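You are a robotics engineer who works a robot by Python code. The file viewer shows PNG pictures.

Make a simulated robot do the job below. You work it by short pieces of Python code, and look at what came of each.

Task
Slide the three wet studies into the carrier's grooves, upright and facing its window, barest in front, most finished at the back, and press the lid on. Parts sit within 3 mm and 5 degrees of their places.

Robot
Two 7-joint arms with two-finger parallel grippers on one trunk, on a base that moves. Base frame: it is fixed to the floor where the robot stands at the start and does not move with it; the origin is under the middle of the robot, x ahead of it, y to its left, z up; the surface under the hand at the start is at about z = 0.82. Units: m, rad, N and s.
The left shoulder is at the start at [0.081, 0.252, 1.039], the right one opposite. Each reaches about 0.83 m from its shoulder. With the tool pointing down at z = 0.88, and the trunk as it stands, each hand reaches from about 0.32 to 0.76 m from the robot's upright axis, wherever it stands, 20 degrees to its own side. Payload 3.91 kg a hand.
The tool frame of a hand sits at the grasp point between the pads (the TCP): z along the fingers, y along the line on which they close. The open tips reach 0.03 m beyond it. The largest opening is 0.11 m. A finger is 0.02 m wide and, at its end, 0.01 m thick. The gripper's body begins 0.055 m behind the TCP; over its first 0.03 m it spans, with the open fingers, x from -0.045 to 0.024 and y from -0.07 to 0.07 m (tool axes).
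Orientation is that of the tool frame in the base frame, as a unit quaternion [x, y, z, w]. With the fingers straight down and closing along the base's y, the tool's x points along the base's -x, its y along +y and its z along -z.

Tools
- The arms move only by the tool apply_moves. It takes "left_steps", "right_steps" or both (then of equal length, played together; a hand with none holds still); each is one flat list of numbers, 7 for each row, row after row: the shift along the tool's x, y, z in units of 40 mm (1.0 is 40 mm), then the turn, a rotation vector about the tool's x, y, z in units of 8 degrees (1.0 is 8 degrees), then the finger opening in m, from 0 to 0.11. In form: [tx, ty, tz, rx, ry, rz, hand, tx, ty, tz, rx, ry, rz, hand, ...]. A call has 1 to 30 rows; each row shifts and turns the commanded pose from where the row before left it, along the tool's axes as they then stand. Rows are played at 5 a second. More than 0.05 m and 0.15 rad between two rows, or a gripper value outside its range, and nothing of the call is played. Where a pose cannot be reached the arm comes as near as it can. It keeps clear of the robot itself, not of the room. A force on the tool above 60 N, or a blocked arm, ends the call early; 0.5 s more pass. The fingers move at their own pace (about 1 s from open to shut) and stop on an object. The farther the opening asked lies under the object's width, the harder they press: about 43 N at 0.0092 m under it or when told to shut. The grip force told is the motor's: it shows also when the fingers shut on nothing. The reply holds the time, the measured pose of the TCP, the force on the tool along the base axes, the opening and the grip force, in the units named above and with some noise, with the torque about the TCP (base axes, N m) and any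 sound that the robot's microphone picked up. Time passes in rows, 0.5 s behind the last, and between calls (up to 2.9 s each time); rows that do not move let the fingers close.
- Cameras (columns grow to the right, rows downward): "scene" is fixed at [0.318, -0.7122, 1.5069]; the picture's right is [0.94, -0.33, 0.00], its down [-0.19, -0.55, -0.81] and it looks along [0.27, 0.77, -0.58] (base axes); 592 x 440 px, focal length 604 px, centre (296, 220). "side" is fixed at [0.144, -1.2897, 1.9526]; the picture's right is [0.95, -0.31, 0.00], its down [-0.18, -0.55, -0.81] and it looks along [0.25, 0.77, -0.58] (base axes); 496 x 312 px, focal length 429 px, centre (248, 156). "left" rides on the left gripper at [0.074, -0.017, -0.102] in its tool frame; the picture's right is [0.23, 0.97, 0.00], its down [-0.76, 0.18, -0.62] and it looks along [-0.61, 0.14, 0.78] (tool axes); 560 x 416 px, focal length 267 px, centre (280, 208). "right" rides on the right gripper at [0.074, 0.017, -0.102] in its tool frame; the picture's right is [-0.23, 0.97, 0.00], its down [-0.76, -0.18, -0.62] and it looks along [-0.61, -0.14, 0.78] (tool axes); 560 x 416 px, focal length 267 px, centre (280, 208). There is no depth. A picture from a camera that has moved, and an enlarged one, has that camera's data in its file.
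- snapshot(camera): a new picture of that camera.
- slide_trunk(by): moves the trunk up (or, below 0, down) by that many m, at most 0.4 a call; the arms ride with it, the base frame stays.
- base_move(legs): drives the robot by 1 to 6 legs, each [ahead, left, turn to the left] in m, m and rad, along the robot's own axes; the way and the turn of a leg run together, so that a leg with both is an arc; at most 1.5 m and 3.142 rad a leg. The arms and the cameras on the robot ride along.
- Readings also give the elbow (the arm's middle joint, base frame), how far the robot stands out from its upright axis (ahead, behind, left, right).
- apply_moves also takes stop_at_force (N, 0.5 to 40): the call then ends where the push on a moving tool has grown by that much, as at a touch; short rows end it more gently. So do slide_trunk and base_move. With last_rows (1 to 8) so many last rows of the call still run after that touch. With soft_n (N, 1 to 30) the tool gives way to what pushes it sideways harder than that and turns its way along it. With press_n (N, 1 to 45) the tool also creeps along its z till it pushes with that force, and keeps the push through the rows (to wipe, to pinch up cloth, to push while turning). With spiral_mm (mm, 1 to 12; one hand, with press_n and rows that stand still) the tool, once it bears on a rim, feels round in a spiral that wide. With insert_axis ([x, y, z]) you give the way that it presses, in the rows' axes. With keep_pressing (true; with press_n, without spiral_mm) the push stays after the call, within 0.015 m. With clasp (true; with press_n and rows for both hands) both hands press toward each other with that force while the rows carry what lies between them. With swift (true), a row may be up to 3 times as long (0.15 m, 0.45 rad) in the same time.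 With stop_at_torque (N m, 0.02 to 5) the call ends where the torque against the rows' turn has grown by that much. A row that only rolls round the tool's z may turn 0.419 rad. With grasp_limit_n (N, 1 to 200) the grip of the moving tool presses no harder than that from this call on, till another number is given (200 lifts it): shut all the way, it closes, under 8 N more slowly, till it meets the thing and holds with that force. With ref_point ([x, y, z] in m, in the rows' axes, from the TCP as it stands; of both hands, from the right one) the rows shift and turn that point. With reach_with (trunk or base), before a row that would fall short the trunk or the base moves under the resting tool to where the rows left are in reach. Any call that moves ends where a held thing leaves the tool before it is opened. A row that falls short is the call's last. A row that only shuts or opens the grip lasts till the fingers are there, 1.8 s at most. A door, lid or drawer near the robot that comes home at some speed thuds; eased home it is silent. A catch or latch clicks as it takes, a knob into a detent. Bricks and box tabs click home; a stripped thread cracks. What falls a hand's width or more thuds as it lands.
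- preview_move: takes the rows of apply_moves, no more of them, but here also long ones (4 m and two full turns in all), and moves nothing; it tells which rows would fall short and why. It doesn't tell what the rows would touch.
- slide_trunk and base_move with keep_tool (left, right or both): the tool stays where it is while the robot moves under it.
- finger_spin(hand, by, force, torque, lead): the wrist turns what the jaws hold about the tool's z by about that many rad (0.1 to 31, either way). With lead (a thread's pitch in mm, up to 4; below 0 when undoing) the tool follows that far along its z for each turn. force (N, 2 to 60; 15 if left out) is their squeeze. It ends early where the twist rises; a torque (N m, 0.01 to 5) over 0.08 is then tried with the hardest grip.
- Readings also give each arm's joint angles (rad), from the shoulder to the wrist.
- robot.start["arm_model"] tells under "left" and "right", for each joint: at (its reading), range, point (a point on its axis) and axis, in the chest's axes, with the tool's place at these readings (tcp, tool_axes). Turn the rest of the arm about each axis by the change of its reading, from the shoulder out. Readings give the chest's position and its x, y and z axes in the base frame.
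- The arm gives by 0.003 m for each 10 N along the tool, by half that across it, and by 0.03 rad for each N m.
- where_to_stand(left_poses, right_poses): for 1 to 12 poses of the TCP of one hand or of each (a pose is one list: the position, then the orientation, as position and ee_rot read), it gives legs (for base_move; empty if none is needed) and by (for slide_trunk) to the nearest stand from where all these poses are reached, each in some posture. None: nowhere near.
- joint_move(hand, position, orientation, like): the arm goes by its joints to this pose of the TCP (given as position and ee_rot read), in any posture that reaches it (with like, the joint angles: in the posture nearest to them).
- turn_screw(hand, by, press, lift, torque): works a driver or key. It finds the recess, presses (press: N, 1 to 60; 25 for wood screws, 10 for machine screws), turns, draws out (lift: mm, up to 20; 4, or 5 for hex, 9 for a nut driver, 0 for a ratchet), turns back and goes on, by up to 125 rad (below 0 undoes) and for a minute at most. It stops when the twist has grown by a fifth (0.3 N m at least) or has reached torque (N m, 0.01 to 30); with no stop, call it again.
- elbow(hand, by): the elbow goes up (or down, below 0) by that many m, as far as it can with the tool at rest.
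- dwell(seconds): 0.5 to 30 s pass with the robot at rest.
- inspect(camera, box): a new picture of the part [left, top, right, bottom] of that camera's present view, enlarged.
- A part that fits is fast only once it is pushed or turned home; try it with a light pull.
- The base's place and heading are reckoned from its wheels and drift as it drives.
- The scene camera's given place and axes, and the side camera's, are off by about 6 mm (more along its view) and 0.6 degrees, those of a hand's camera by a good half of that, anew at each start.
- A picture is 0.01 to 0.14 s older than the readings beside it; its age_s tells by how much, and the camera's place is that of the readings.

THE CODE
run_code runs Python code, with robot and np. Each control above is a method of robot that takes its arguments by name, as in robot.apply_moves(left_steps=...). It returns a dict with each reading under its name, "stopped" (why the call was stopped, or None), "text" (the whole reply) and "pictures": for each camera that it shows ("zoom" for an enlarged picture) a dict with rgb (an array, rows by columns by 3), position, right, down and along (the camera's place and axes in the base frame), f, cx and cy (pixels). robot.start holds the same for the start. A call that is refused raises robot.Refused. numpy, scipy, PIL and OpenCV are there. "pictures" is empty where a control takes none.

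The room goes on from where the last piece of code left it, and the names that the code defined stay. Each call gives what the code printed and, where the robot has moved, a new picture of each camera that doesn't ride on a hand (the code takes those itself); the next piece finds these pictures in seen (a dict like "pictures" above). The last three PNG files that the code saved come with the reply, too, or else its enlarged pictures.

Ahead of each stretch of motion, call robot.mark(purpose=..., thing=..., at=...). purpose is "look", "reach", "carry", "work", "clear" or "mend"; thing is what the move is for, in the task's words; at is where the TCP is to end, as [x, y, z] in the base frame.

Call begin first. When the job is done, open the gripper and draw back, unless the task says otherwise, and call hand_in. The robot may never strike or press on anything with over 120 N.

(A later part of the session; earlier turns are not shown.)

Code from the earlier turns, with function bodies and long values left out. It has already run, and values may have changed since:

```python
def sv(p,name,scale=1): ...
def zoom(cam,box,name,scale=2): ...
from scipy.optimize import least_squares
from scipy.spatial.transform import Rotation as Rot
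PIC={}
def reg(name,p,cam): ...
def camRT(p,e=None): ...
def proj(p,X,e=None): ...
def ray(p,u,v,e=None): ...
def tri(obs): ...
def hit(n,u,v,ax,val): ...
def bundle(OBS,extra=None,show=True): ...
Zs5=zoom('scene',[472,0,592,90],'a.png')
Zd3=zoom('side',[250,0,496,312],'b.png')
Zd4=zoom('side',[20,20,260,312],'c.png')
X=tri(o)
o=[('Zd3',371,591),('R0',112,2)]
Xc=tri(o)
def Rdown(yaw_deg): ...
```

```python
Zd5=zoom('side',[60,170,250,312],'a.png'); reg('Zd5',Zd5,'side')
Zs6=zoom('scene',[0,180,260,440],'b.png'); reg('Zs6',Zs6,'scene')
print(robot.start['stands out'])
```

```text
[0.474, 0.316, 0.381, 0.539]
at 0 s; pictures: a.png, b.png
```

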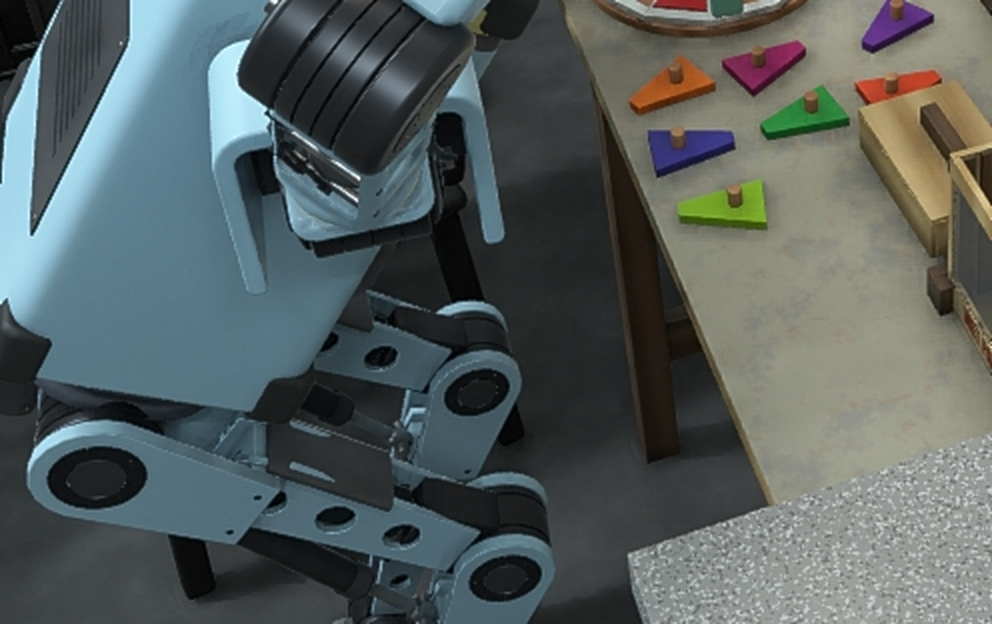

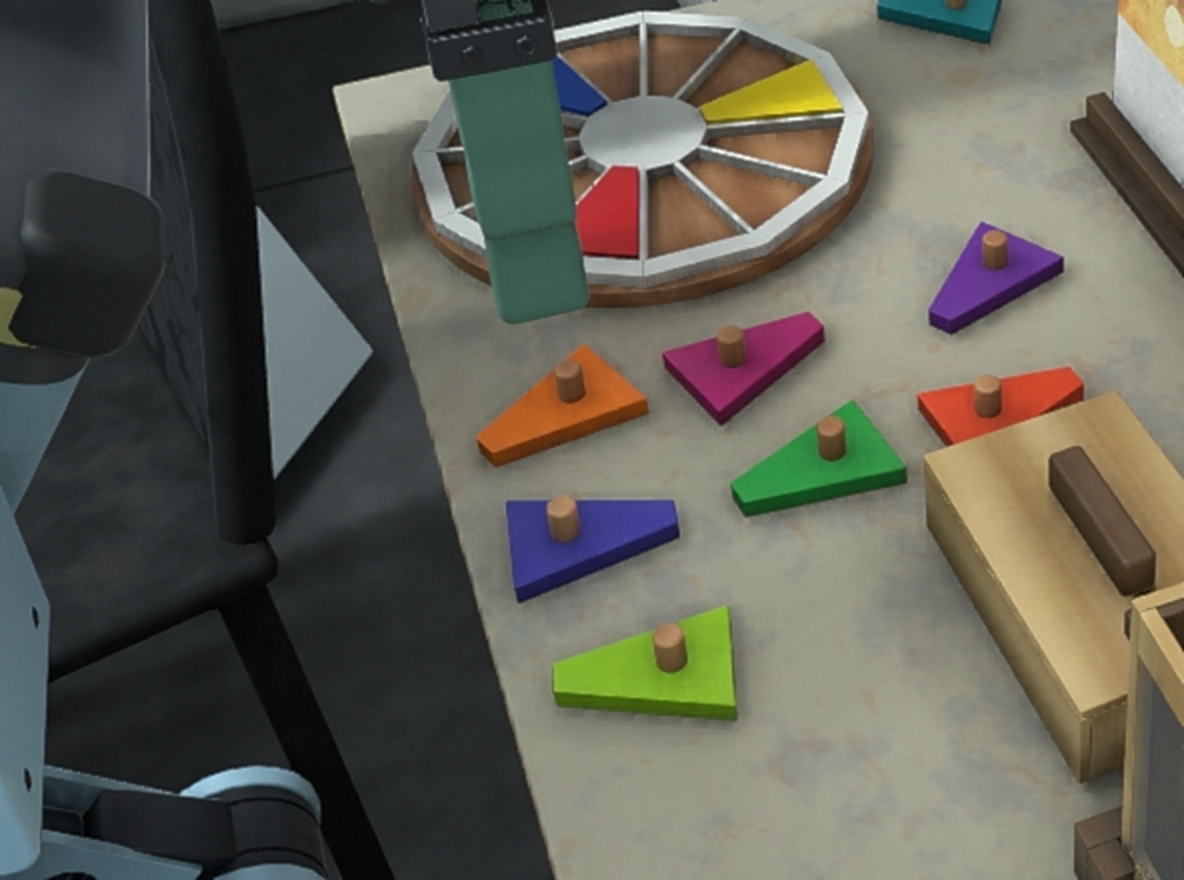

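```python
print('table leg',hit('Zd5',648,461,2,0),hit('Zd5',680,455,2,0))
print('chair legs',hit('Zd5',512,445,2,0),hit('Zd5',200,598,2,0))
print('table edge',hit('Zs6',333,88,2,.829),hit('Zs6',555,878,2,.829),hit('Zd5',770,500,2,.829))
o=[('Zd5',470,303),('Zs6',255,770)];X=tri(o);print('left knee top',X,[proj(PIC[n],X)*2 for n,_,_ in o])
for y in (-.1,-.15,-.2): print('right knee',hit('Zd5',503,577,1,y),hit('Zd5',553,570,1,y),'hip',hit('Zd5',97,478,1,y))
for y in (0.05,.1,.15): print('left knee',hit('Zd5',476,392,1,y),hit('Zd5',521,385,1,y))
AM=robot.start['arm_model']
def fk(side,q,full=False):
    m=AM[side]; T=np.eye(4); pts=[];axs=[]
    for i in range(7):
        a=np.array(m['axis'][i]);a=a/np.linalg.norm(a);p=np.array(m['point'][i])
        pts.append(T[:3,:3]@p+T[:3,3]); axs.append(T[:3,:3]@a)
        R=Rot.from_rotvec(a*(q[i]-m['at'][i])).as_matrix(); M=np.eye(4);M[:3,:3]=R;M[:3,3]=p-R@p; T=T@M
    tcp=T[:3,:3]@np.array(m['tcp'])+T[:3,3]; Rt=T[:3,:3]@np.array(m['tool_axes']).T
    return (tcp,Rt,np.array(pts),np.array(axs)) if full else (tcp,Rt)
Cp=np.array(robot.start['chest position']);CR=np.array(robot.start['chest axes']).T
for s in ('left','right'):
    t,R,pts,ax=fk(s,AM[s]['at'],True); print(CR@t+Cp); print((CR@R)); print(pts@CR.T+Cp)
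```

```text
table leg [0.3047 0.2902 0.    ] [0.3455 0.2865 0.    ]
chair legs [0.1436 0.3708 0.    ] [-0.2442  0.2619  0.    ]
table edge [0.2599 0.3408 0.829 ] [ 0.299  -0.2263  0.829 ] [ 0.3121 -0.4423  0.829 ]
left knee top [0.1303 0.1661 0.4746] [array([470.8843, 304.0149]), array([253.4244, 768.2502])]
right knee [ 0.1108 -0.1     0.3683] [ 0.1586 -0.1     0.3582] hip [-0.1968 -0.1     0.6444]
right knee [ 0.1121 -0.15    0.4349] [ 0.1579 -0.15    0.4252] hip [-0.1825 -0.15    0.6994]
right knee [ 0.1134 -0.2     0.5015] [ 0.1572 -0.2     0.4922] hip [-0.1683 -0.2     0.7544]
left knee [0.1191 0.05   0.469 ] [0.1636 0.05   0.4631]
left knee [0.1182 0.1    0.4136] [0.1644 0.1    0.4074]
left knee [0.1173 0.15   0.3582] [0.1652 0.15   0.3518]
[0.4287 0.0496 1.1876]
[[-1.     -0.0007 -0.    ]
 [-0.0006  1.     -0.0003]
 [-0.     -0.0003 -1.    ]]
[[0.0801 0.1822 1.0389]
 [0.0801 0.2522 1.0389]
 [0.1594 0.2777 1.0939]
 [0.3466 0.3092 1.2322]
 [0.3887 0.2344 1.2886]
 [0.4287 0.0496 1.3775]
 [0.4288 0.0496 1.3225]]
[ 0.3313 -0.276   1.2157]
[[-1.     -0.0007  0.0004]
 [-0.0007  1.      0.0003]
 [-0.0004  0.0002 -1.    ]]
[[ 0.0801 -0.1818  1.0389]
 [ 0.0801 -0.2518  1.0389]
 [ 0.0807 -0.318   1.1136]
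 [ 0.1045 -0.4574  1.3011]
 [ 0.1806 -0.4102  1.3515]
 [ 0.3313 -0.276   1.4057]
 [ 0.3313 -0.276   1.3506]]
at 0 s; pictures: none, as the robot has not moved
```

```python
o=[('Zd5',515,15),('Zs6',110,265)];X=tri(o);print('top bumper',X,[proj(PIC[n],X)*2 for n,_,_ in o], CR.T@(X-Cp))
for y in (-.1,-.15,-.2):
    a=hit('Zd5',312,385,1,y);b=hit('Zd5',538,5,1,y); c=hit('Zd5',385,250,1,y)
    print(y,a,b,c,'chest frame',CR.T@(a-Cp),CR.T@(b-Cp),CR.T@(c-Cp))
def ik(side,pos,R,q0,Cp,CR,w=0.02):
    rng=np.array(AM[side]['range'])
    tp=CR.T@(np.array(pos)-Cp);tR=CR.T@R.as_matrix()
    def f(q):
        t,Rt=fk(side,q); return np.r_[(t-tp)*10,Rot.from_matrix(tR.T@Rt).as_rotvec(),w*(q-q0)]
    s=least_squares(f,np.clip(q0,rng[:,0]+.03,rng[:,1]-.03),bounds=(rng[:,0]+.02,rng[:,1]-.02))
    t,Rt,pts,_=fk(side,s.x,True)
    return s.x,np.linalg.norm(t-tp),pts@CR.T+Cp
def path_ik(side,wps,q0,Cp,CR,n=5):
    q=np.array(q0); t,R=fk(side,q); p0=CR@t+Cp;R0=Rot.from_matrix(CR@R)
    for p1,R1 in wps:
        rv=(R0.inv()*R1).as_rotvec()
        for k in range(1,n+1):
            q,e,pts=ik(side,p0+(np.array(p1)-p0)*k/n,R0*Rot.from_rotvec(rv*k/n),q,Cp,CR)
        print(np.array(p1),'err %.4f'%e,q.round(2),'elbow',pts[3].round(3),'ext %.3f'%np.linalg.norm(pts[5]-pts[1]))
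        p0=np.array(p1);R0=R1
for dx,dy,th in [(.15,0,0),(.13,0.03,.2)]:
  for yaw in (-86.4,93.6):
    print(dx,dy,th,yaw)
    Rz=Rot.from_euler('z',th).as_matrix()
    path_ik('right',[(p,Rdown(yaw)) for p in [[.675,.082,1.075],[.675,.082,1.025],[.522,-.368,1.2],[.522,-.368,1.025],[.695,-.22,1.025],[.538,-.174,.9]]],AM['right']['at'],Rz@Cp+[dx,dy,0],Rz@CR)
```

```text
top bumper [ 0.2064 -0.1496  1.0871] [array([514.5169,   8.4158]), array([111.2472, 280.4033])] [ 0.0985 -0.1498  0.11  ]
-0.1 [-0.0101 -0.1     0.6934] [ 0.2272 -0.1     1.0482] [ 0.0739 -0.1     0.8293] chest frame [ 0.1362 -0.1002 -0.3377] [ 0.1374 -0.1002  0.0892] [ 0.131  -0.1002 -0.178 ]
-0.15 [-0.0037 -0.15    0.7463] [ 0.2237 -0.15    1.0863] [ 0.0768 -0.15    0.8765] chest frame [ 0.1123 -0.1502 -0.29  ] [ 0.1134 -0.1502  0.1189] [ 0.1072 -0.1502 -0.1371]
-0.2 [ 0.0028 -0.2     0.7992] [ 0.2201 -0.2     1.1243] [ 0.0797 -0.2     0.9237] chest frame [ 0.0883 -0.2002 -0.2424] [ 0.0894 -0.2002  0.1486] [ 0.0835 -0.2002 -0.0961]
0.15 0 0 -86.4
[0.675 0.082 1.075] err 0.0685 [-0.62  2.55  1.57  1.91  1.82 -0.75  2.88] elbow [ 0.503 -0.414  1.144] ext 0.420
[0.675 0.082 1.025] err 0.0672 [-0.72  2.55  1.57  1.94  1.72 -0.75  2.9 ] elbow [ 0.512 -0.414  1.114] ext 0.413
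[ 0.522 -0.368  1.2  ] err 0.0000 [ 0.41  2.2   0.84  1.69  2.33 -1.99  2.12] elbow [ 0.287 -0.507  1.247] ext 0.471
[ 0.522 -0.368  1.025] err 0.0000 [ 0.33  1.91  0.68  2.14  2.07 -1.71  2.27] elbow [ 0.286 -0.559  1.158] ext 0.360
[ 0.695 -0.22   1.025] err 0.0000 [-0.26  2.55  1.02  1.56  2.15 -1.5   2.28] elbow [ 0.458 -0.417  1.219] ext 0.498
[ 0.538 -0.174  0.9  ] err 0.0000 [-0.25  2.46  0.93  2.28  1.94 -1.14  2.84] elbow [ 0.445 -0.443  1.209] ext 0.322
0.15 0 0 93.6
[0.675 0.082 1.075] err 0.0685 [-0.62  2.55  1.57  1.91  1.82 -0.75 -0.26] elbow [ 0.503 -0.414  1.144] ext 0.420
[0.675 0.082 1.025] err 0.0672 [-0.72  2.55  1.57  1.94  1.72 -0.75 -0.24] elbow [ 0.512 -0.414  1.114] ext 0.413
[ 0.522 -0.368  1.2  ] err 0.0000 [ 0.41  2.2   0.84  1.69  2.33 -1.99 -1.02] elbow [ 0.287 -0.507  1.247] ext 0.471
[ 0.522 -0.368  1.025] err 0.0000 [ 0.33  1.91  0.68  2.14  2.07 -1.71 -0.87] elbow [ 0.286 -0.559  1.158] ext 0.360
[ 0.695 -0.22   1.025] err 0.0000 [-0.26  2.55  1.02  1.56  2.15 -1.5  -0.86] elbow [ 0.458 -0.417  1.219] ext 0.498
[ 0.538 -0.174  0.9  ] err 0.0000 [-0.25  2.46  0.93  2.28  1.94 -1.14 -0.3 ] elbow [ 0.445 -0.443  1.209] ext 0.322
0.13 0.03 0.2 -86.4
[0.675 0.082 1.075] err 0.0251 [-0.53  2.55  1.57  1.7   1.94 -1.31  2.86] elbow [ 0.548 -0.307  1.167] ext 0.467
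[0.675 0.082 1.025] err 0.0229 [-0.63  2.55  1.57  1.75  1.86 -1.3   2.88] elbow [ 0.559 -0.305  1.141] ext 0.458
[ 0.522 -0.368  1.2  ] err 0.0000 [ 0.94  2.24  0.19  1.69  2.34 -1.99  1.94] elbow [ 0.265 -0.462  1.247] ext 0.470
[ 0.522 -0.368  1.025] err 0.0000 [ 1.28  2.03 -0.35  2.15  2.08 -1.69  2.08] elbow [ 0.253 -0.511  1.163] ext 0.358
[ 0.695 -0.22   1.025] err 0.0000 [ 0.15  2.44  0.42  1.69  2.33 -1.34  2.11] elbow [ 0.432 -0.374  1.265] ext 0.471
[ 0.538 -0.174  0.9  ] err 0.0000 [ 0.26  2.43  0.27  2.41  2.07 -0.88  2.63] elbow [ 0.408 -0.385  1.274] ext 0.285
0.13 0.03 0.2 93.6
[0.675 0.082 1.075] err 0.0251 [-0.53  2.55  1.57  1.7   1.94 -1.31 -0.28] elbow [ 0.548 -0.307  1.167] ext 0.467
[0.675 0.082 1.025] err 0.0229 [-0.63  2.55  1.57  1.75  1.86 -1.29 -0.26] elbow [ 0.559 -0.305  1.141] ext 0.458
[ 0.522 -0.368  1.2  ] err 0.0000 [ 0.94  2.24  0.19  1.69  2.34 -1.99 -1.2 ] elbow [ 0.265 -0.462  1.247] ext 0.470
[ 0.522 -0.368  1.025] err 0.0000 [ 1.28  2.03 -0.35  2.15  2.08 -1.69 -1.06] elbow [ 0.253 -0.511  1.163] ext 0.358
[ 0.695 -0.22   1.025] err 0.0000 [ 0.15  2.44  0.42  1.69  2.33 -1.34 -1.03] elbow [ 0.432 -0.374  1.265] ext 0.471
[ 0.538 -0.174  0.9  ] err 0.0000 [ 0.26  2.43  0.27  2.41  2.07 -0.88 -0.51] elbow [ 0.408 -0.385  1.274] ext 0.285
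at 0 s; pictures: none, as the robot has not moved
```

```python
print('chair seat',hit('Zs6',270,560,1,.39),'back',hit('Zs6',215,0,1,.39), hit('Zs6',215,0,0,.13))
WP=[[.675,.082,1.085],[.675,.082,1.025],[.60,-.1,1.2],[.522,-.368,1.2],[.522,-.368,1.025],[.695,-.22,1.025],[.695,-.22,1.075],[.565,-.366,1.2],[.538,-.174,.9],[.543,-.367,1.1]]
for dx,dy,th in [(.11,0.03,.45),(.12,0.0,.5),(.10,0.03,.55),(.13,0.05,.38)]:
    print(dx,dy,th)
    Rz=Rot.from_euler('z',th).as_matrix()
    path_ik('right',[(p,Rdown(-86.4)) for p in WP],AM['right']['at'],Rz@Cp+[dx,dy,0],Rz@CR)
```

```text
chair seat [0.1399 0.39   0.4215] back [0.2054 0.39   0.8721] [0.13   1.1443 0.4405]
0.11 0.03 0.45
[0.675 0.082 1.085] err 0.0001 [-0.37  2.55  1.36  1.49  2.06 -1.76  2.84] elbow [ 0.58  -0.203  1.203] ext 0.512
[0.675 0.082 1.025] err 0.0000 [-0.44  2.5   1.32  1.61  2.   -1.65  2.89] elbow [ 0.59  -0.213  1.179] ext 0.487
[ 0.6 -0.1  1.2] err 0.0000 [ 0.25  2.23  1.04  1.68  2.33 -1.99  2.7 ] elbow [ 0.479 -0.345  1.247] ext 0.471
[ 0.522 -0.368  1.2  ] err 0.0000 [ 1.31  2.46 -0.32  1.7   2.34 -1.99  1.78] elbow [ 0.254 -0.421  1.247] ext 0.468
[ 0.522 -0.368  1.025] err 0.0000 [ 1.59  2.41 -0.79  2.16  2.12 -1.63  1.89] elbow [ 0.228 -0.457  1.182] ext 0.356
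[ 0.695 -0.22   1.025] err 0.0000 [ 0.57  2.19  0.04  1.81  2.18 -1.46  2.17] elbow [ 0.438 -0.391  1.233] ext 0.444
[ 0.695 -0.22   1.075] err 0.0000 [ 0.58  2.25  0.1   1.71  2.25 -1.56  2.13] elbow [ 0.431 -0.38   1.25 ] ext 0.466
[ 0.565 -0.366  1.2  ] err 0.0000 [ 1.19  2.37 -0.23  1.6   2.29 -1.99  1.8 ] elbow [ 0.297 -0.423  1.248] ext 0.490
[ 0.538 -0.174  0.9  ] err 0.0022 [ 0.84  2.06 -0.26  2.49  1.92 -1.22  2.68] elbow [ 0.413 -0.434  1.19 ] ext 0.262
[ 0.543 -0.367  1.1  ] err 0.0000 [ 1.42  2.4  -0.55  1.95  2.24 -1.75  1.84] elbow [ 0.253 -0.442  1.217] ext 0.410
0.12 0.0 0.5
[0.675 0.082 1.085] err 0.0001 [-0.37  2.55  1.37  1.51  2.07 -1.76  2.92] elbow [ 0.601 -0.209  1.203] ext 0.508
[0.675 0.082 1.025] err 0.0000 [-0.44  2.5   1.33  1.63  2.   -1.64  2.96] elbow [ 0.612 -0.218  1.18 ] ext 0.483
[ 0.6 -0.1  1.2] err 0.0000 [ 0.25  2.23  1.08  1.73  2.36 -1.99  2.81] elbow [ 0.507 -0.357  1.246] ext 0.462
[ 0.522 -0.368  1.2  ] err 0.0000 [ 1.38  2.52 -0.34  1.78  2.4  -1.99  1.85] elbow [ 0.259 -0.44   1.246] ext 0.450
[ 0.522 -0.368  1.025] err 0.0000 [ 1.65  2.48 -0.8   2.25  2.15 -1.64  1.95] elbow [ 0.235 -0.477  1.179] ext 0.332
[ 0.695 -0.22   1.025] err 0.0000 [ 0.66  2.19 -0.01  1.89  2.19 -1.45  2.26] elbow [ 0.454 -0.413  1.234] ext 0.424
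[ 0.695 -0.22   1.075] err 0.0000 [ 0.66  2.25  0.06  1.79  2.26 -1.55  2.22] elbow [ 0.447 -0.403  1.251] ext 0.447
[ 0.565 -0.366  1.2  ] err 0.0000 [ 1.27  2.42 -0.27  1.69  2.34 -1.99  1.88] elbow [ 0.303 -0.444  1.247] ext 0.471
[ 0.538 -0.174  0.9  ] err 0.0067 [ 0.73  2.14 -0.2   2.49  2.04 -1.17  2.7 ] elbow [ 0.451 -0.43   1.215] ext 0.262
[ 0.543 -0.367  1.1  ] err 0.0000 [ 1.46  2.5  -0.58  2.03  2.29 -1.72  1.88] elbow [ 0.255 -0.455  1.224] ext 0.388
0.1 0.03 0.55
[0.675 0.082 1.085] err 0.0000 [ 0.    2.55  0.8   1.56  2.33 -1.53  2.69] elbow [ 0.538 -0.195  1.267] ext 0.497
[0.675 0.082 1.025] err 0.0000 [-0.05  2.51  0.76  1.68  2.27 -1.39  2.74] elbow [ 0.552 -0.199  1.251] ext 0.471
[ 0.6 -0.1  1.2] err 0.0000 [ 0.5   2.2   0.76  1.72  2.36 -1.98  2.66] elbow [ 0.469 -0.341  1.248] ext 0.464
[ 0.522 -0.368  1.2  ] err 0.0012 [ 1.41  2.55 -0.46  1.69  2.32 -1.99  1.72] elbow [ 0.251 -0.405  1.24 ] ext 0.471
[ 0.522 -0.368  1.025] err 0.0000 [ 1.68  2.52 -0.9   2.13  2.09 -1.66  1.83] elbow [ 0.225 -0.439  1.173] ext 0.362
[ 0.695 -0.22   1.025] err 0.0000 [ 0.84  2.1  -0.16  1.83  2.09 -1.56  2.2 ] elbow [ 0.442 -0.396  1.205] ext 0.439
[ 0.695 -0.22   1.075] err 0.0000 [ 0.8   2.16 -0.06  1.73  2.17 -1.65  2.16] elbow [ 0.437 -0.384  1.225] ext 0.462
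[ 0.565 -0.366  1.2  ] err 0.0000 [ 1.29  2.46 -0.4   1.58  2.28 -1.99  1.73] elbow [ 0.294 -0.403  1.248] ext 0.493
[ 0.538 -0.174  0.9  ] err 0.0037 [ 1.13  2.12 -0.6   2.49  1.95 -1.24  2.6 ] elbow [ 0.399 -0.424  1.189] ext 0.262
[ 0.543 -0.367  1.1  ] err 0.0000 [ 1.51  2.5  -0.68  1.93  2.21 -1.77  1.79] elbow [ 0.251 -0.425  1.21 ] ext 0.415
0.13 0.05 0.38
[0.675 0.082 1.085] err 0.0019 [-0.48  2.55  1.56  1.56  1.99 -1.81  2.9 ] elbow [ 0.595 -0.21   1.18 ] ext 0.498
[0.675 0.082 1.025] err 0.0000 [-0.58  2.52  1.54  1.65  1.92 -1.75  2.95] elbow [ 0.607 -0.212  1.151] ext 0.479
[ 0.6 -0.1  1.2] err 0.0000 [ 0.21  2.24  1.11  1.71  2.35 -1.99  2.69] elbow [ 0.478 -0.344  1.246] ext 0.466
[ 0.522 -0.368  1.2  ] err 0.0000 [ 1.29  2.43 -0.28  1.7   2.34 -1.99  1.75] elbow [ 0.252 -0.412  1.247] ext 0.468
[ 0.522 -0.368  1.025] err 0.0000 [ 1.57  2.38 -0.77  2.16  2.12 -1.62  1.85] elbow [ 0.225 -0.447  1.183] ext 0.356
[ 0.695 -0.22   1.025] err 0.0000 [ 0.53  2.22  0.09  1.82  2.21 -1.43  2.14] elbow [ 0.434 -0.383  1.241] ext 0.439
[ 0.695 -0.22   1.075] err 0.0000 [ 0.54  2.28  0.14  1.73  2.28 -1.54  2.1 ] elbow [ 0.427 -0.373  1.256] ext 0.462
[ 0.565 -0.366  1.2  ] err 0.0000 [ 1.16  2.35 -0.18  1.6   2.29 -1.99  1.77] elbow [ 0.296 -0.415  1.248] ext 0.489
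[ 0.538 -0.174  0.9  ] err 0.0035 [ 0.76  2.07 -0.19  2.49  1.95 -1.21  2.63] elbow [ 0.409 -0.426  1.197] ext 0.262
[ 0.543 -0.367  1.1  ] err 0.0000 [ 1.38  2.39 -0.52  1.95  2.24 -1.74  1.8 ] elbow [ 0.249 -0.43   1.221] ext 0.410
at 0 s; pictures: none, as the robot has not moved
```

```python
robot.mark(purpose='reach',thing='barest study',at=[0.676,0.082,1.027])
r=robot.slide_trunk(by=0.10); print(r['text']); ST=r
```

```text
clock: 1.8
left_position: [0.4301, 0.05, 1.286]
left_ee_rot: [-0.001, 1.0, 0.0, -0.003]
left_force: [-0.3, 0.4, 0.3]
left_wrist_torque: [0.04, -0.03, -0.02]
left_gripper_width: 0.1096
left_gripper_force: 0.1
left_joint angles: [2.655, 0.241, -1.36, 1.337, -1.016, 2.012, -1.85]
left_elbow: [0.3294, 0.3033, 1.3315]
right_position: [0.3329, -0.2767, 1.3144]
right_ee_rot: [0.0, 1.0, 0.002, 0.0]
right_force: [-0.3, -0.3, 0.0]
right_wrist_torque: [0.0, 0.03, 0.03]
right_gripper_width: 0.1104
right_gripper_force: 0.1
right_joint angles: [0.447, 2.466, 0.691, 1.749, 2.608, -1.812, 0.667]
right_elbow: [0.0935, -0.4452, 1.4083]
trunk travel left (down, up): [-0.4, 0.114]
robot x, y, heading: [-0.0008, -0.0007, 0.002]
stands out: [0.477, 0.291, 0.375, 0.526]
chest position: [0.0462, 0.0002, 1.1455]
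chest axes: [[0.8918, 0.0001, -0.4524], [0.0, 1.0, 0.0001], [0.4524, -0.0001, 0.8918]]
at 2 s; pictures: scene, side
```

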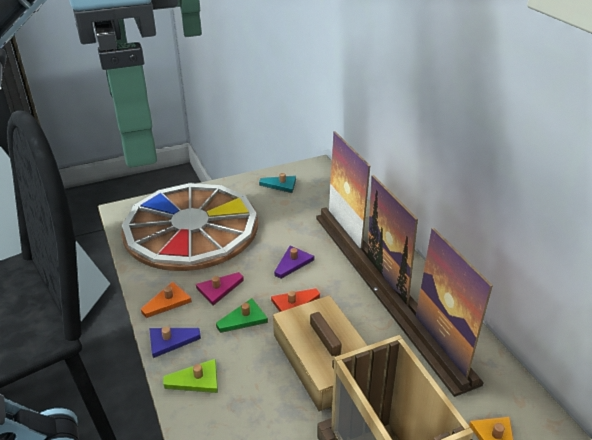

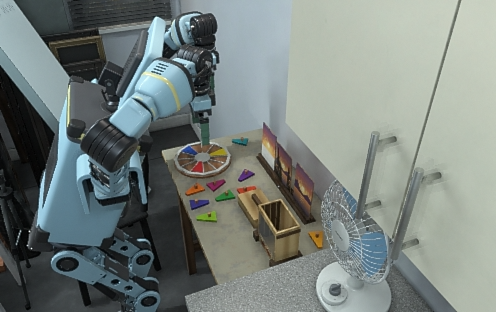

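```python
Cp=np.array(ST['chest position']);CR=np.array(ST['chest axes']).T
reg('S1',seen['scene'],'scene')
for x in (.15,.2,.24): print('chair top',hit('S1',36,226,0,x),hit('S1',130,340,0,x))
r=robot.snapshot(camera='left'); L1=r['pictures']['left']; sv(L1,'a.png',2); reg('L1',L1,'left')
r=robot.snapshot(camera='right'); R1=r['pictures']['right']; sv(R1,'b.png',2); reg('R1',R1,'right')
for dx,dy,th in [(.15,0.02,.45),(.16,0.0,.48),(.14,0.02,.52),(.18,0.02,.42)]:
    print(dx,dy,th)
    Rz=Rot.from_euler('z',th).as_matrix()
    path_ik('right',[(p,Rdown(93.6)) for p in WP],ST['right_joint angles'],Rz@Cp+[dx,dy,0],Rz@CR)
```

```text
chair top [0.15   0.4712 0.9889] [0.15   1.0663 0.5196]
chair top [0.2    0.1134 1.1444] [0.2    0.529  0.8167]
chair top [ 0.24   -0.1728  1.2687] [0.24   0.0991 1.0543]
0.15 0.02 0.45
[0.675 0.082 1.085] err 0.0000 [-0.5   2.55  1.17  1.72  2.05 -1.47 -0.19] elbow [ 0.61  -0.219  1.292] ext 0.464
[0.675 0.082 1.025] err 0.0000 [-0.58  2.54  1.11  1.78  1.96 -1.36 -0.15] elbow [ 0.622 -0.217  1.269] ext 0.450
[ 0.6 -0.1  1.2] err 0.0000 [-0.11  2.07  1.24  2.04  2.23 -1.86 -0.2 ] elbow [ 0.537 -0.383  1.284] ext 0.388
[ 0.522 -0.368  1.2  ] err 0.0000 [ 1.59  2.28 -0.51  2.08  2.21 -1.99 -1.08] elbow [ 0.276 -0.491  1.249] ext 0.377
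[ 0.522 -0.368  1.025] err 0.0000 [ 1.77  2.36 -1.16  2.4   1.86 -1.57 -1.11] elbow [ 0.242 -0.497  1.206] ext 0.290
[ 0.695 -0.22   1.025] err 0.0000 [ 1.68  1.49 -0.94  2.03  1.67 -1.82 -0.64] elbow [ 0.509 -0.453  1.135] ext 0.388
[ 0.695 -0.22   1.075] err 0.0000 [ 1.78  1.43 -0.88  1.98  1.72 -1.98 -0.62] elbow [ 0.523 -0.442  1.137] ext 0.401
[ 0.565 -0.366  1.2  ] err 0.0000 [ 1.49  2.16 -0.46  1.98  2.15 -1.99 -1.06] elbow [ 0.32  -0.493  1.251] ext 0.401
[ 0.538 -0.174  0.9  ] err 0.0079 [ 1.29  1.57 -1.03  2.49  1.55 -1.47 -0.27] elbow [ 0.488 -0.466  1.131] ext 0.262
[ 0.543 -0.367  1.1  ] err 0.0000 [ 1.67  2.29 -0.87  2.25  2.03 -1.74 -1.1 ] elbow [ 0.27  -0.497  1.226] ext 0.331
0.16 0.0 0.48
[0.675 0.082 1.085] err 0.0000 [-0.53  2.55  1.21  1.73  2.03 -1.49 -0.12] elbow [ 0.63  -0.223  1.286] ext 0.460
[0.675 0.082 1.025] err 0.0000 [-0.61  2.54  1.16  1.8   1.94 -1.38 -0.08] elbow [ 0.641 -0.221  1.262] ext 0.446
[ 0.6 -0.1  1.2] err 0.0000 [-0.15  2.07  1.31  2.07  2.25 -1.86 -0.11] elbow [ 0.563 -0.387  1.283] ext 0.380
[ 0.522 -0.368  1.2  ] err 0.0000 [ 1.62  2.32 -0.5   2.14  2.27 -1.99 -1.03] elbow [ 0.284 -0.505  1.248] ext 0.361
[ 0.522 -0.368  1.025] err 0.0000 [ 1.82  2.41 -1.17  2.47  1.87 -1.6  -1.06] elbow [ 0.249 -0.511  1.198] ext 0.269
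[ 0.695 -0.22   1.025] err 0.0000 [ 1.7   1.52 -0.96  2.1   1.69 -1.81 -0.56] elbow [ 0.526 -0.467  1.139] ext 0.371
[ 0.695 -0.22   1.075] err 0.0000 [ 1.8   1.46 -0.89  2.05  1.76 -1.97 -0.54] elbow [ 0.54  -0.456  1.14 ] ext 0.385
[ 0.565 -0.366  1.2  ] err 0.0000 [ 1.53  2.2  -0.46  2.05  2.19 -1.99 -1.  ] elbow [ 0.33  -0.508  1.25 ] ext 0.384
[ 0.538 -0.174  0.9  ] err 0.0111 [ 1.33  1.52 -1.07  2.49  1.59 -1.52 -0.2 ] elbow [ 0.523 -0.468  1.12 ] ext 0.262
[ 0.543 -0.367  1.1  ] err 0.0000 [ 1.77  2.3  -0.88  2.32  2.04 -1.79 -1.02] elbow [ 0.285 -0.516  1.21 ] ext 0.312
0.14 0.02 0.52
[0.675 0.082 1.085] err 0.0000 [-0.28  2.55  0.86  1.76  2.2  -1.32 -0.28] elbow [ 0.587 -0.208  1.334] ext 0.454
[0.675 0.082 1.025] err 0.0000 [-0.36  2.55  0.81  1.82  2.11 -1.19 -0.23] elbow [ 0.601 -0.201  1.315] ext 0.440
[ 0.6 -0.1  1.2] err 0.0000 [ 0.26  2.07  0.82  2.05  2.28 -1.79 -0.29] elbow [ 0.511 -0.383  1.306] ext 0.383
[ 0.522 -0.368  1.2  ] err 0.0000 [ 1.63  2.37 -0.59  2.06  2.2  -1.99 -1.14] elbow [ 0.27  -0.477  1.25 ] ext 0.381
[ 0.522 -0.368  1.025] err 0.0000 [ 1.84  2.45 -1.21  2.38  1.84 -1.61 -1.15] elbow [ 0.237 -0.485  1.195] ext 0.295
[ 0.695 -0.22   1.025] err 0.0000 [ 1.71  1.62 -1.    2.04  1.69 -1.78 -0.67] elbow [ 0.499 -0.449  1.149] ext 0.386
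[ 0.695 -0.22   1.075] err 0.0000 [ 1.79  1.56 -0.91  1.99  1.74 -1.95 -0.65] elbow [ 0.513 -0.44   1.147] ext 0.399
[ 0.565 -0.366  1.2  ] err 0.0000 [ 1.55  2.25 -0.55  1.97  2.14 -1.99 -1.11] elbow [ 0.314 -0.48   1.251] ext 0.405
[ 0.538 -0.174  0.9  ] err 0.0086 [ 1.39  1.71 -1.17  2.49  1.58 -1.39 -0.33] elbow [ 0.48  -0.46   1.157] ext 0.262
[ 0.543 -0.367  1.1  ] err 0.0000 [ 1.72  2.38 -0.92  2.23  2.02 -1.74 -1.14] elbow [ 0.265 -0.484  1.225] ext 0.336
0.18 0.02 0.42
[0.675 0.082 1.085] err 0.0001 [-0.62  2.55  1.37  1.79  1.97 -1.56 -0.07] elbow [ 0.646 -0.225  1.266] ext 0.448
[0.675 0.082 1.025] err 0.0000 [-0.71  2.54  1.31  1.85  1.87 -1.46 -0.03] elbow [ 0.656 -0.225  1.241] ext 0.434
[ 0.6 -0.1  1.2] err 0.0000 [-0.29  2.08  1.51  2.1   2.26 -1.91 -0.07] elbow [ 0.573 -0.383  1.27 ] ext 0.372
[ 0.522 -0.368  1.2  ] err 0.0000 [ 1.62  2.31 -0.5   2.14  2.26 -1.99 -1.08] elbow [ 0.278 -0.492  1.248] ext 0.362
[ 0.522 -0.368  1.025] err 0.0000 [ 1.81  2.4  -1.16  2.47  1.87 -1.59 -1.11] elbow [ 0.242 -0.497  1.199] ext 0.270
[ 0.695 -0.22   1.025] err 0.0000 [ 1.7   1.5  -0.96  2.13  1.7  -1.82 -0.58] elbow [ 0.523 -0.464  1.136] ext 0.364
[ 0.695 -0.22   1.075] err 0.0000 [ 1.8   1.44 -0.89  2.07  1.77 -1.97 -0.55] elbow [ 0.538 -0.454  1.139] ext 0.378
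[ 0.565 -0.366  1.2  ] err 0.0000 [ 1.52  2.19 -0.45  2.05  2.19 -1.99 -1.05] elbow [ 0.324 -0.498  1.25 ] ext 0.384
[ 0.538 -0.174  0.9  ] err 0.0130 [ 1.34  1.51 -1.08  2.49  1.62 -1.53 -0.25] elbow [ 0.517 -0.467  1.117] ext 0.262
[ 0.543 -0.367  1.1  ] err 0.0000 [ 1.78  2.28 -0.88  2.32  2.04 -1.8  -1.06] elbow [ 0.28  -0.505  1.206] ext 0.313
at 2 s; pictures: a.png, b.png
```

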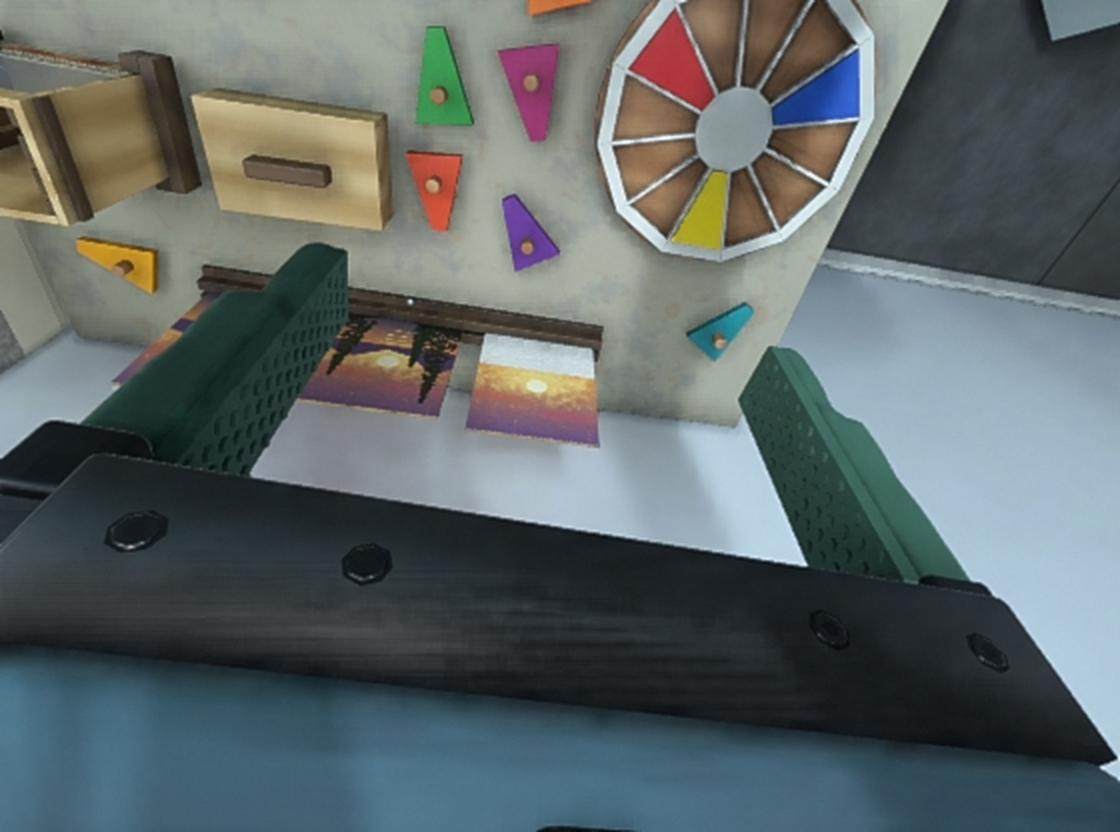

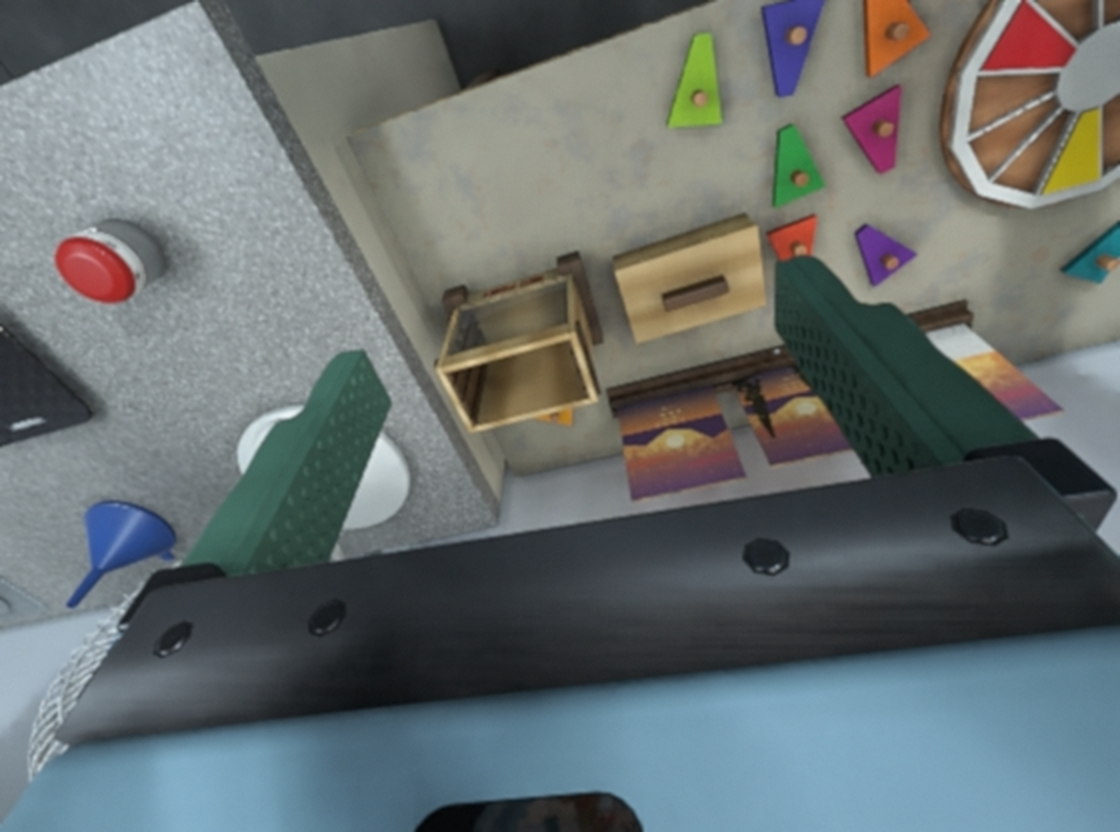

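```python
def pose(r,side='right'): return np.array(r[side+'_position']),Rot.from_quat(r[side+'_ee_rot'])
def rows_from(p0,R0,seq):
    out=[]
    for p,R,g in seq:
        d=R0.inv().apply(np.array(p)-p0)/0.04; rv=(R0.inv()*R).as_rotvec()/np.radians(8)
        out+=[float(x) for x in (*d,*rv,g)]; p0=np.array(p);R0=R
    return out
for dx,dy,th in [(.10,0.023,.46)]:
    Rz=Rot.from_euler('z',th)
    path_ik('right',[(p,Rdown(93.6)) for p in WP],ST['right_joint angles'],Rz.as_matrix()@Cp+[dx,dy,0],Rz.as_matrix()@CR)
    p0,R0_=pose(ST)
    WPa=[[.675,.082,1.085],[.675,.082,1.025],[.675,.082,1.07],[.60,-.1,1.2],[.522,-.368,1.2],[.522,-.368,1.025],[.522,-.368,1.08],[.695,-.22,1.075],[.695,-.22,1.025],[.565,-.366,1.2],[.565,-.366,1.025],[.538,-.174,1.05],[.538,-.174,.906],[.538,-.174,1.1],[.543,-.367,1.1]]
    seq=[(Rz.inv().apply(np.array(p)-[dx,dy,0]),Rz.inv()*Rdown(93.6),0.03) for p in WPa]
    r=robot.preview_move(right_steps=rows_from(p0,R0_,seq)); print(r['text'])
```

```text
[0.675 0.082 1.085] err 0.0000 [-0.55  2.55  1.17  1.55  2.02 -1.52 -0.32] elbow [ 0.57  -0.208  1.278] ext 0.499
[0.675 0.082 1.025] err 0.0000 [-0.63  2.53  1.13  1.61  1.95 -1.4  -0.29] elbow [ 0.58  -0.209  1.255] ext 0.486
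[ 0.6 -0.1  1.2] err 0.0000 [-0.18  2.08  1.23  1.89  2.14 -1.89 -0.33] elbow [ 0.5   -0.37   1.279] ext 0.423
[ 0.522 -0.368  1.2  ] err 0.0000 [ 1.49  2.17 -0.48  1.96  2.13 -1.99 -1.09] elbow [ 0.274 -0.488  1.251] ext 0.407
[ 0.522 -0.368  1.025] err 0.0000 [ 1.65  2.25 -1.11  2.26  1.85 -1.53 -1.11] elbow [ 0.241 -0.496  1.22 ] ext 0.328
[ 0.695 -0.22   1.025] err 0.0000 [ 1.64  1.39 -0.88  1.84  1.58 -1.88 -0.75] elbow [ 0.486 -0.428  1.122] ext 0.435
[ 0.695 -0.22   1.075] err 0.0000 [ 1.9   1.36 -1.01  1.79  1.64 -1.99 -0.74] elbow [ 0.496 -0.419  1.139] ext 0.447
[ 0.565 -0.366  1.2  ] err 0.0000 [ 1.31  2.11 -0.39  1.85  2.09 -1.94 -1.12] elbow [ 0.307 -0.48   1.264] ext 0.434
[ 0.538 -0.174  0.9  ] err 0.0000 [ 1.11  1.6  -0.84  2.46  1.43 -1.43 -0.3 ] elbow [ 0.438 -0.462  1.138] ext 0.273
[ 0.543 -0.367  1.1  ] err 0.0000 [ 1.46  2.24 -0.8   2.11  2.02 -1.64 -1.15] elbow [ 0.26  -0.486  1.257] ext 0.368
every row is in reach
at 2 s; pictures: scene, side
```

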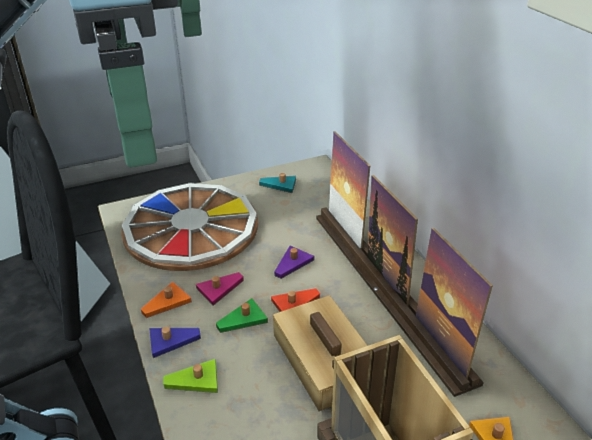

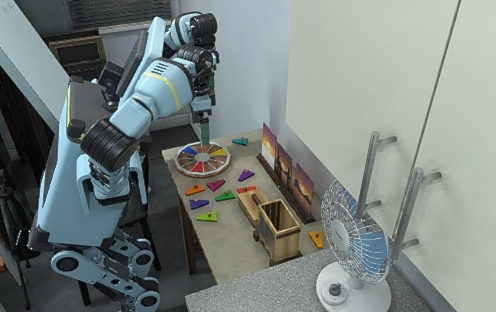

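```python
r=robot.base_move(legs=[[0.104,0.0,0.458]]); print(r['text']); ST=r
r=robot.snapshot(camera='left'); L2=r['pictures']['left']; sv(L2,'a.png',2); reg('L2',L2,'left')
r=robot.snapshot(camera='right'); R2=r['pictures']['right']; sv(R2,'b.png',2); reg('R2',R2,'right')
```

```text
clock: 4.0
left_position: [0.4686, 0.247, 1.2885]
left_ee_rot: [-0.215, 0.977, 0.0, -0.001]
left_force: [-0.7, 0.1, 0.9]
left_wrist_torque: [-0.02, 0.0, 0.01]
left_gripper_width: 0.1096
left_gripper_force: 0.1
left_joint angles: [2.656, 0.239, -1.36, 1.335, -1.016, 2.014, -1.85]
left_elbow: [0.2746, 0.4376, 1.333]
right_position: [0.5175, -0.0886, 1.3154]
right_ee_rot: [-0.214, 0.977, 0.001, 0.0]
right_force: [0.8, -1.4, 0.0]
right_wrist_torque: [0.02, -0.02, -0.02]
right_gripper_width: 0.1104
right_gripper_force: 0.1
right_joint angles: [0.449, 2.466, 0.693, 1.747, 2.608, -1.812, 0.667]
right_elbow: [0.3705, -0.3404, 1.4067]
trunk travel left (down, up): [-0.399, 0.115]
robot x, y, heading: [0.101, 0.0227, 0.432]
stands out: [0.475, 0.292, 0.375, 0.526]
chest position: [0.1423, 0.0423, 1.1446]
chest axes: [[0.8101, 0.3737, -0.4517], [-0.4188, 0.9081, 0.0001], [0.4102, 0.1891, 0.8922]]
at 4 s; pictures: scene, side, a.png, b.png
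```

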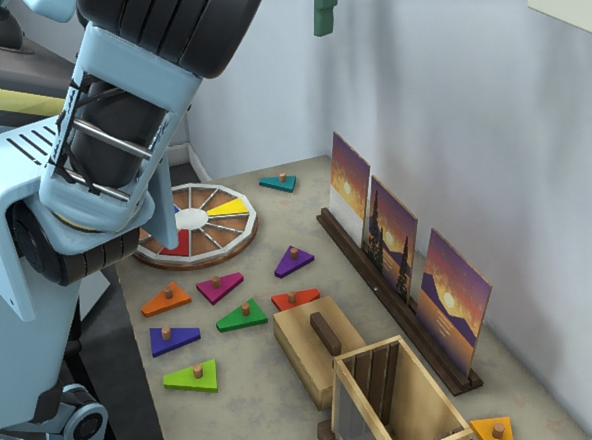

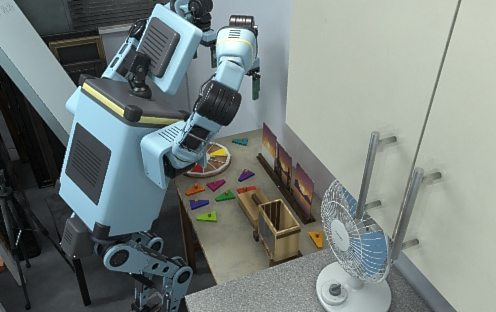

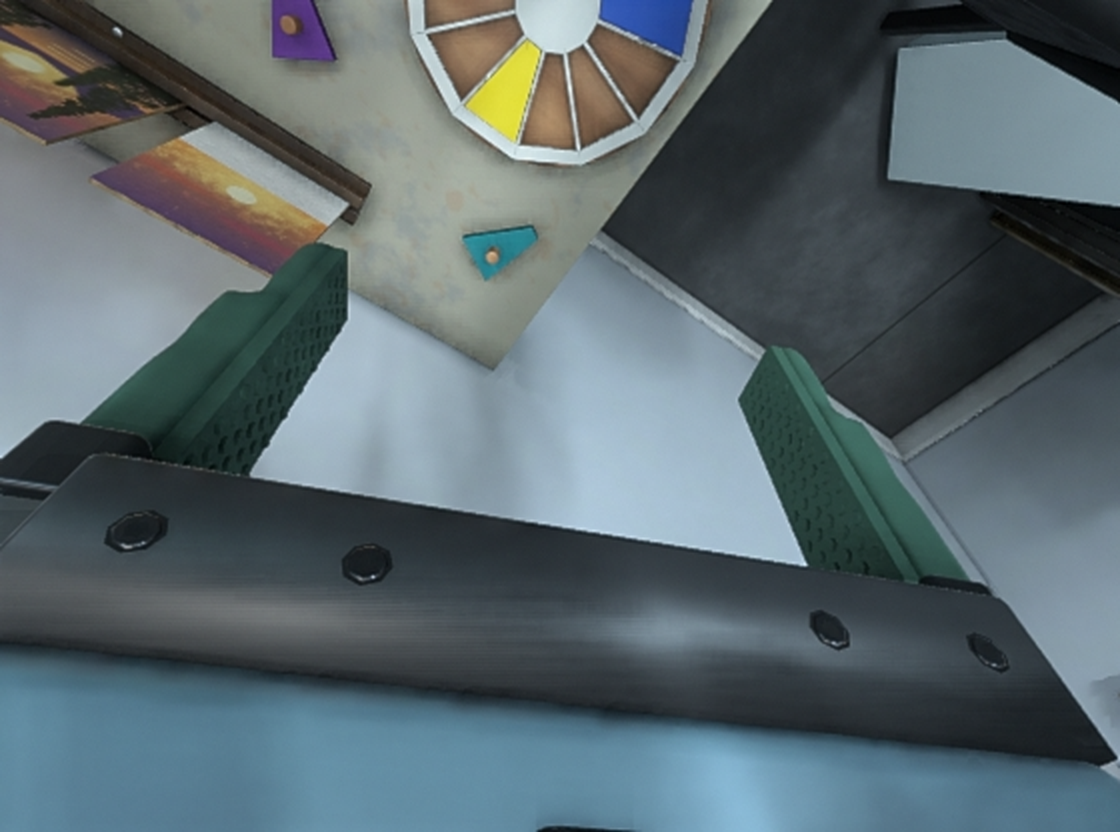

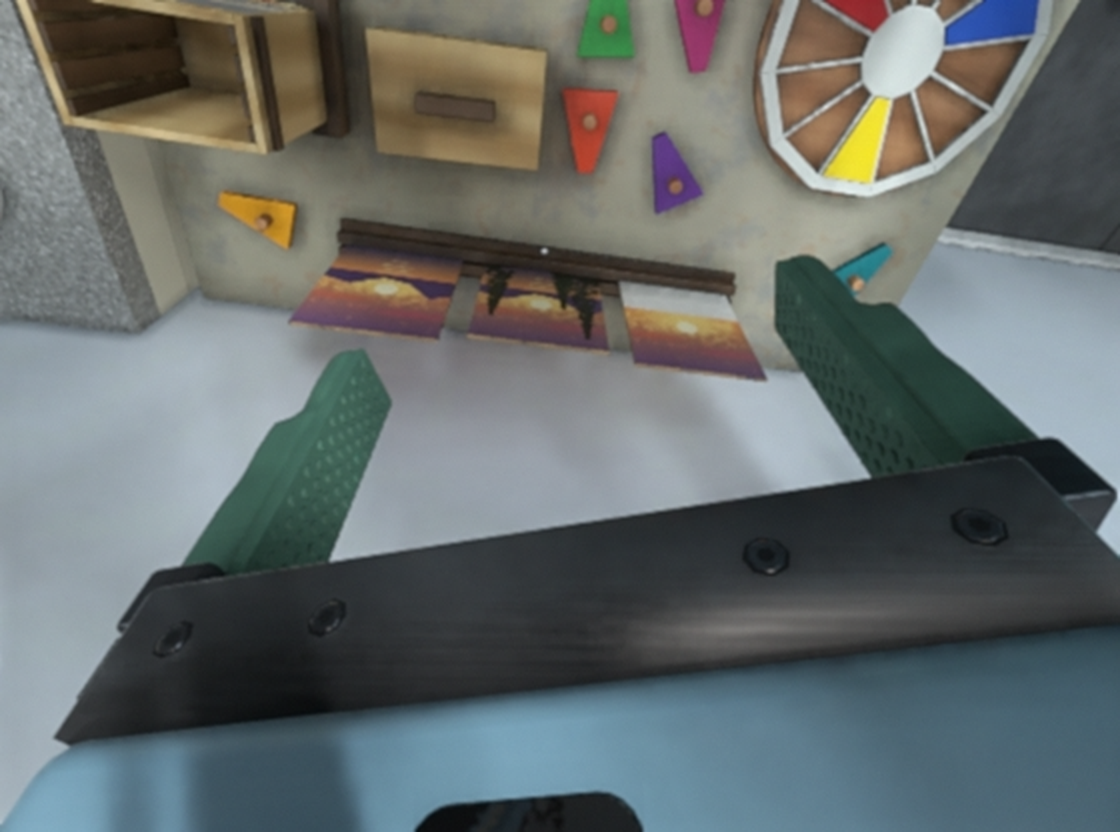

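```python
def zr(cam,box,name,fn):
    Z=zoom(cam,box,fn); reg(name,Z,cam); return Z
zr('right',[130,50,400,200],'Zr2','a.png')
zr('right',[0,0,290,140],'Zr3','b.png')
zr('scene',[305,120,505,310],'Zs7','c.png');
```

```text
at 4 s; pictures: a.png, b.png, c.png
```

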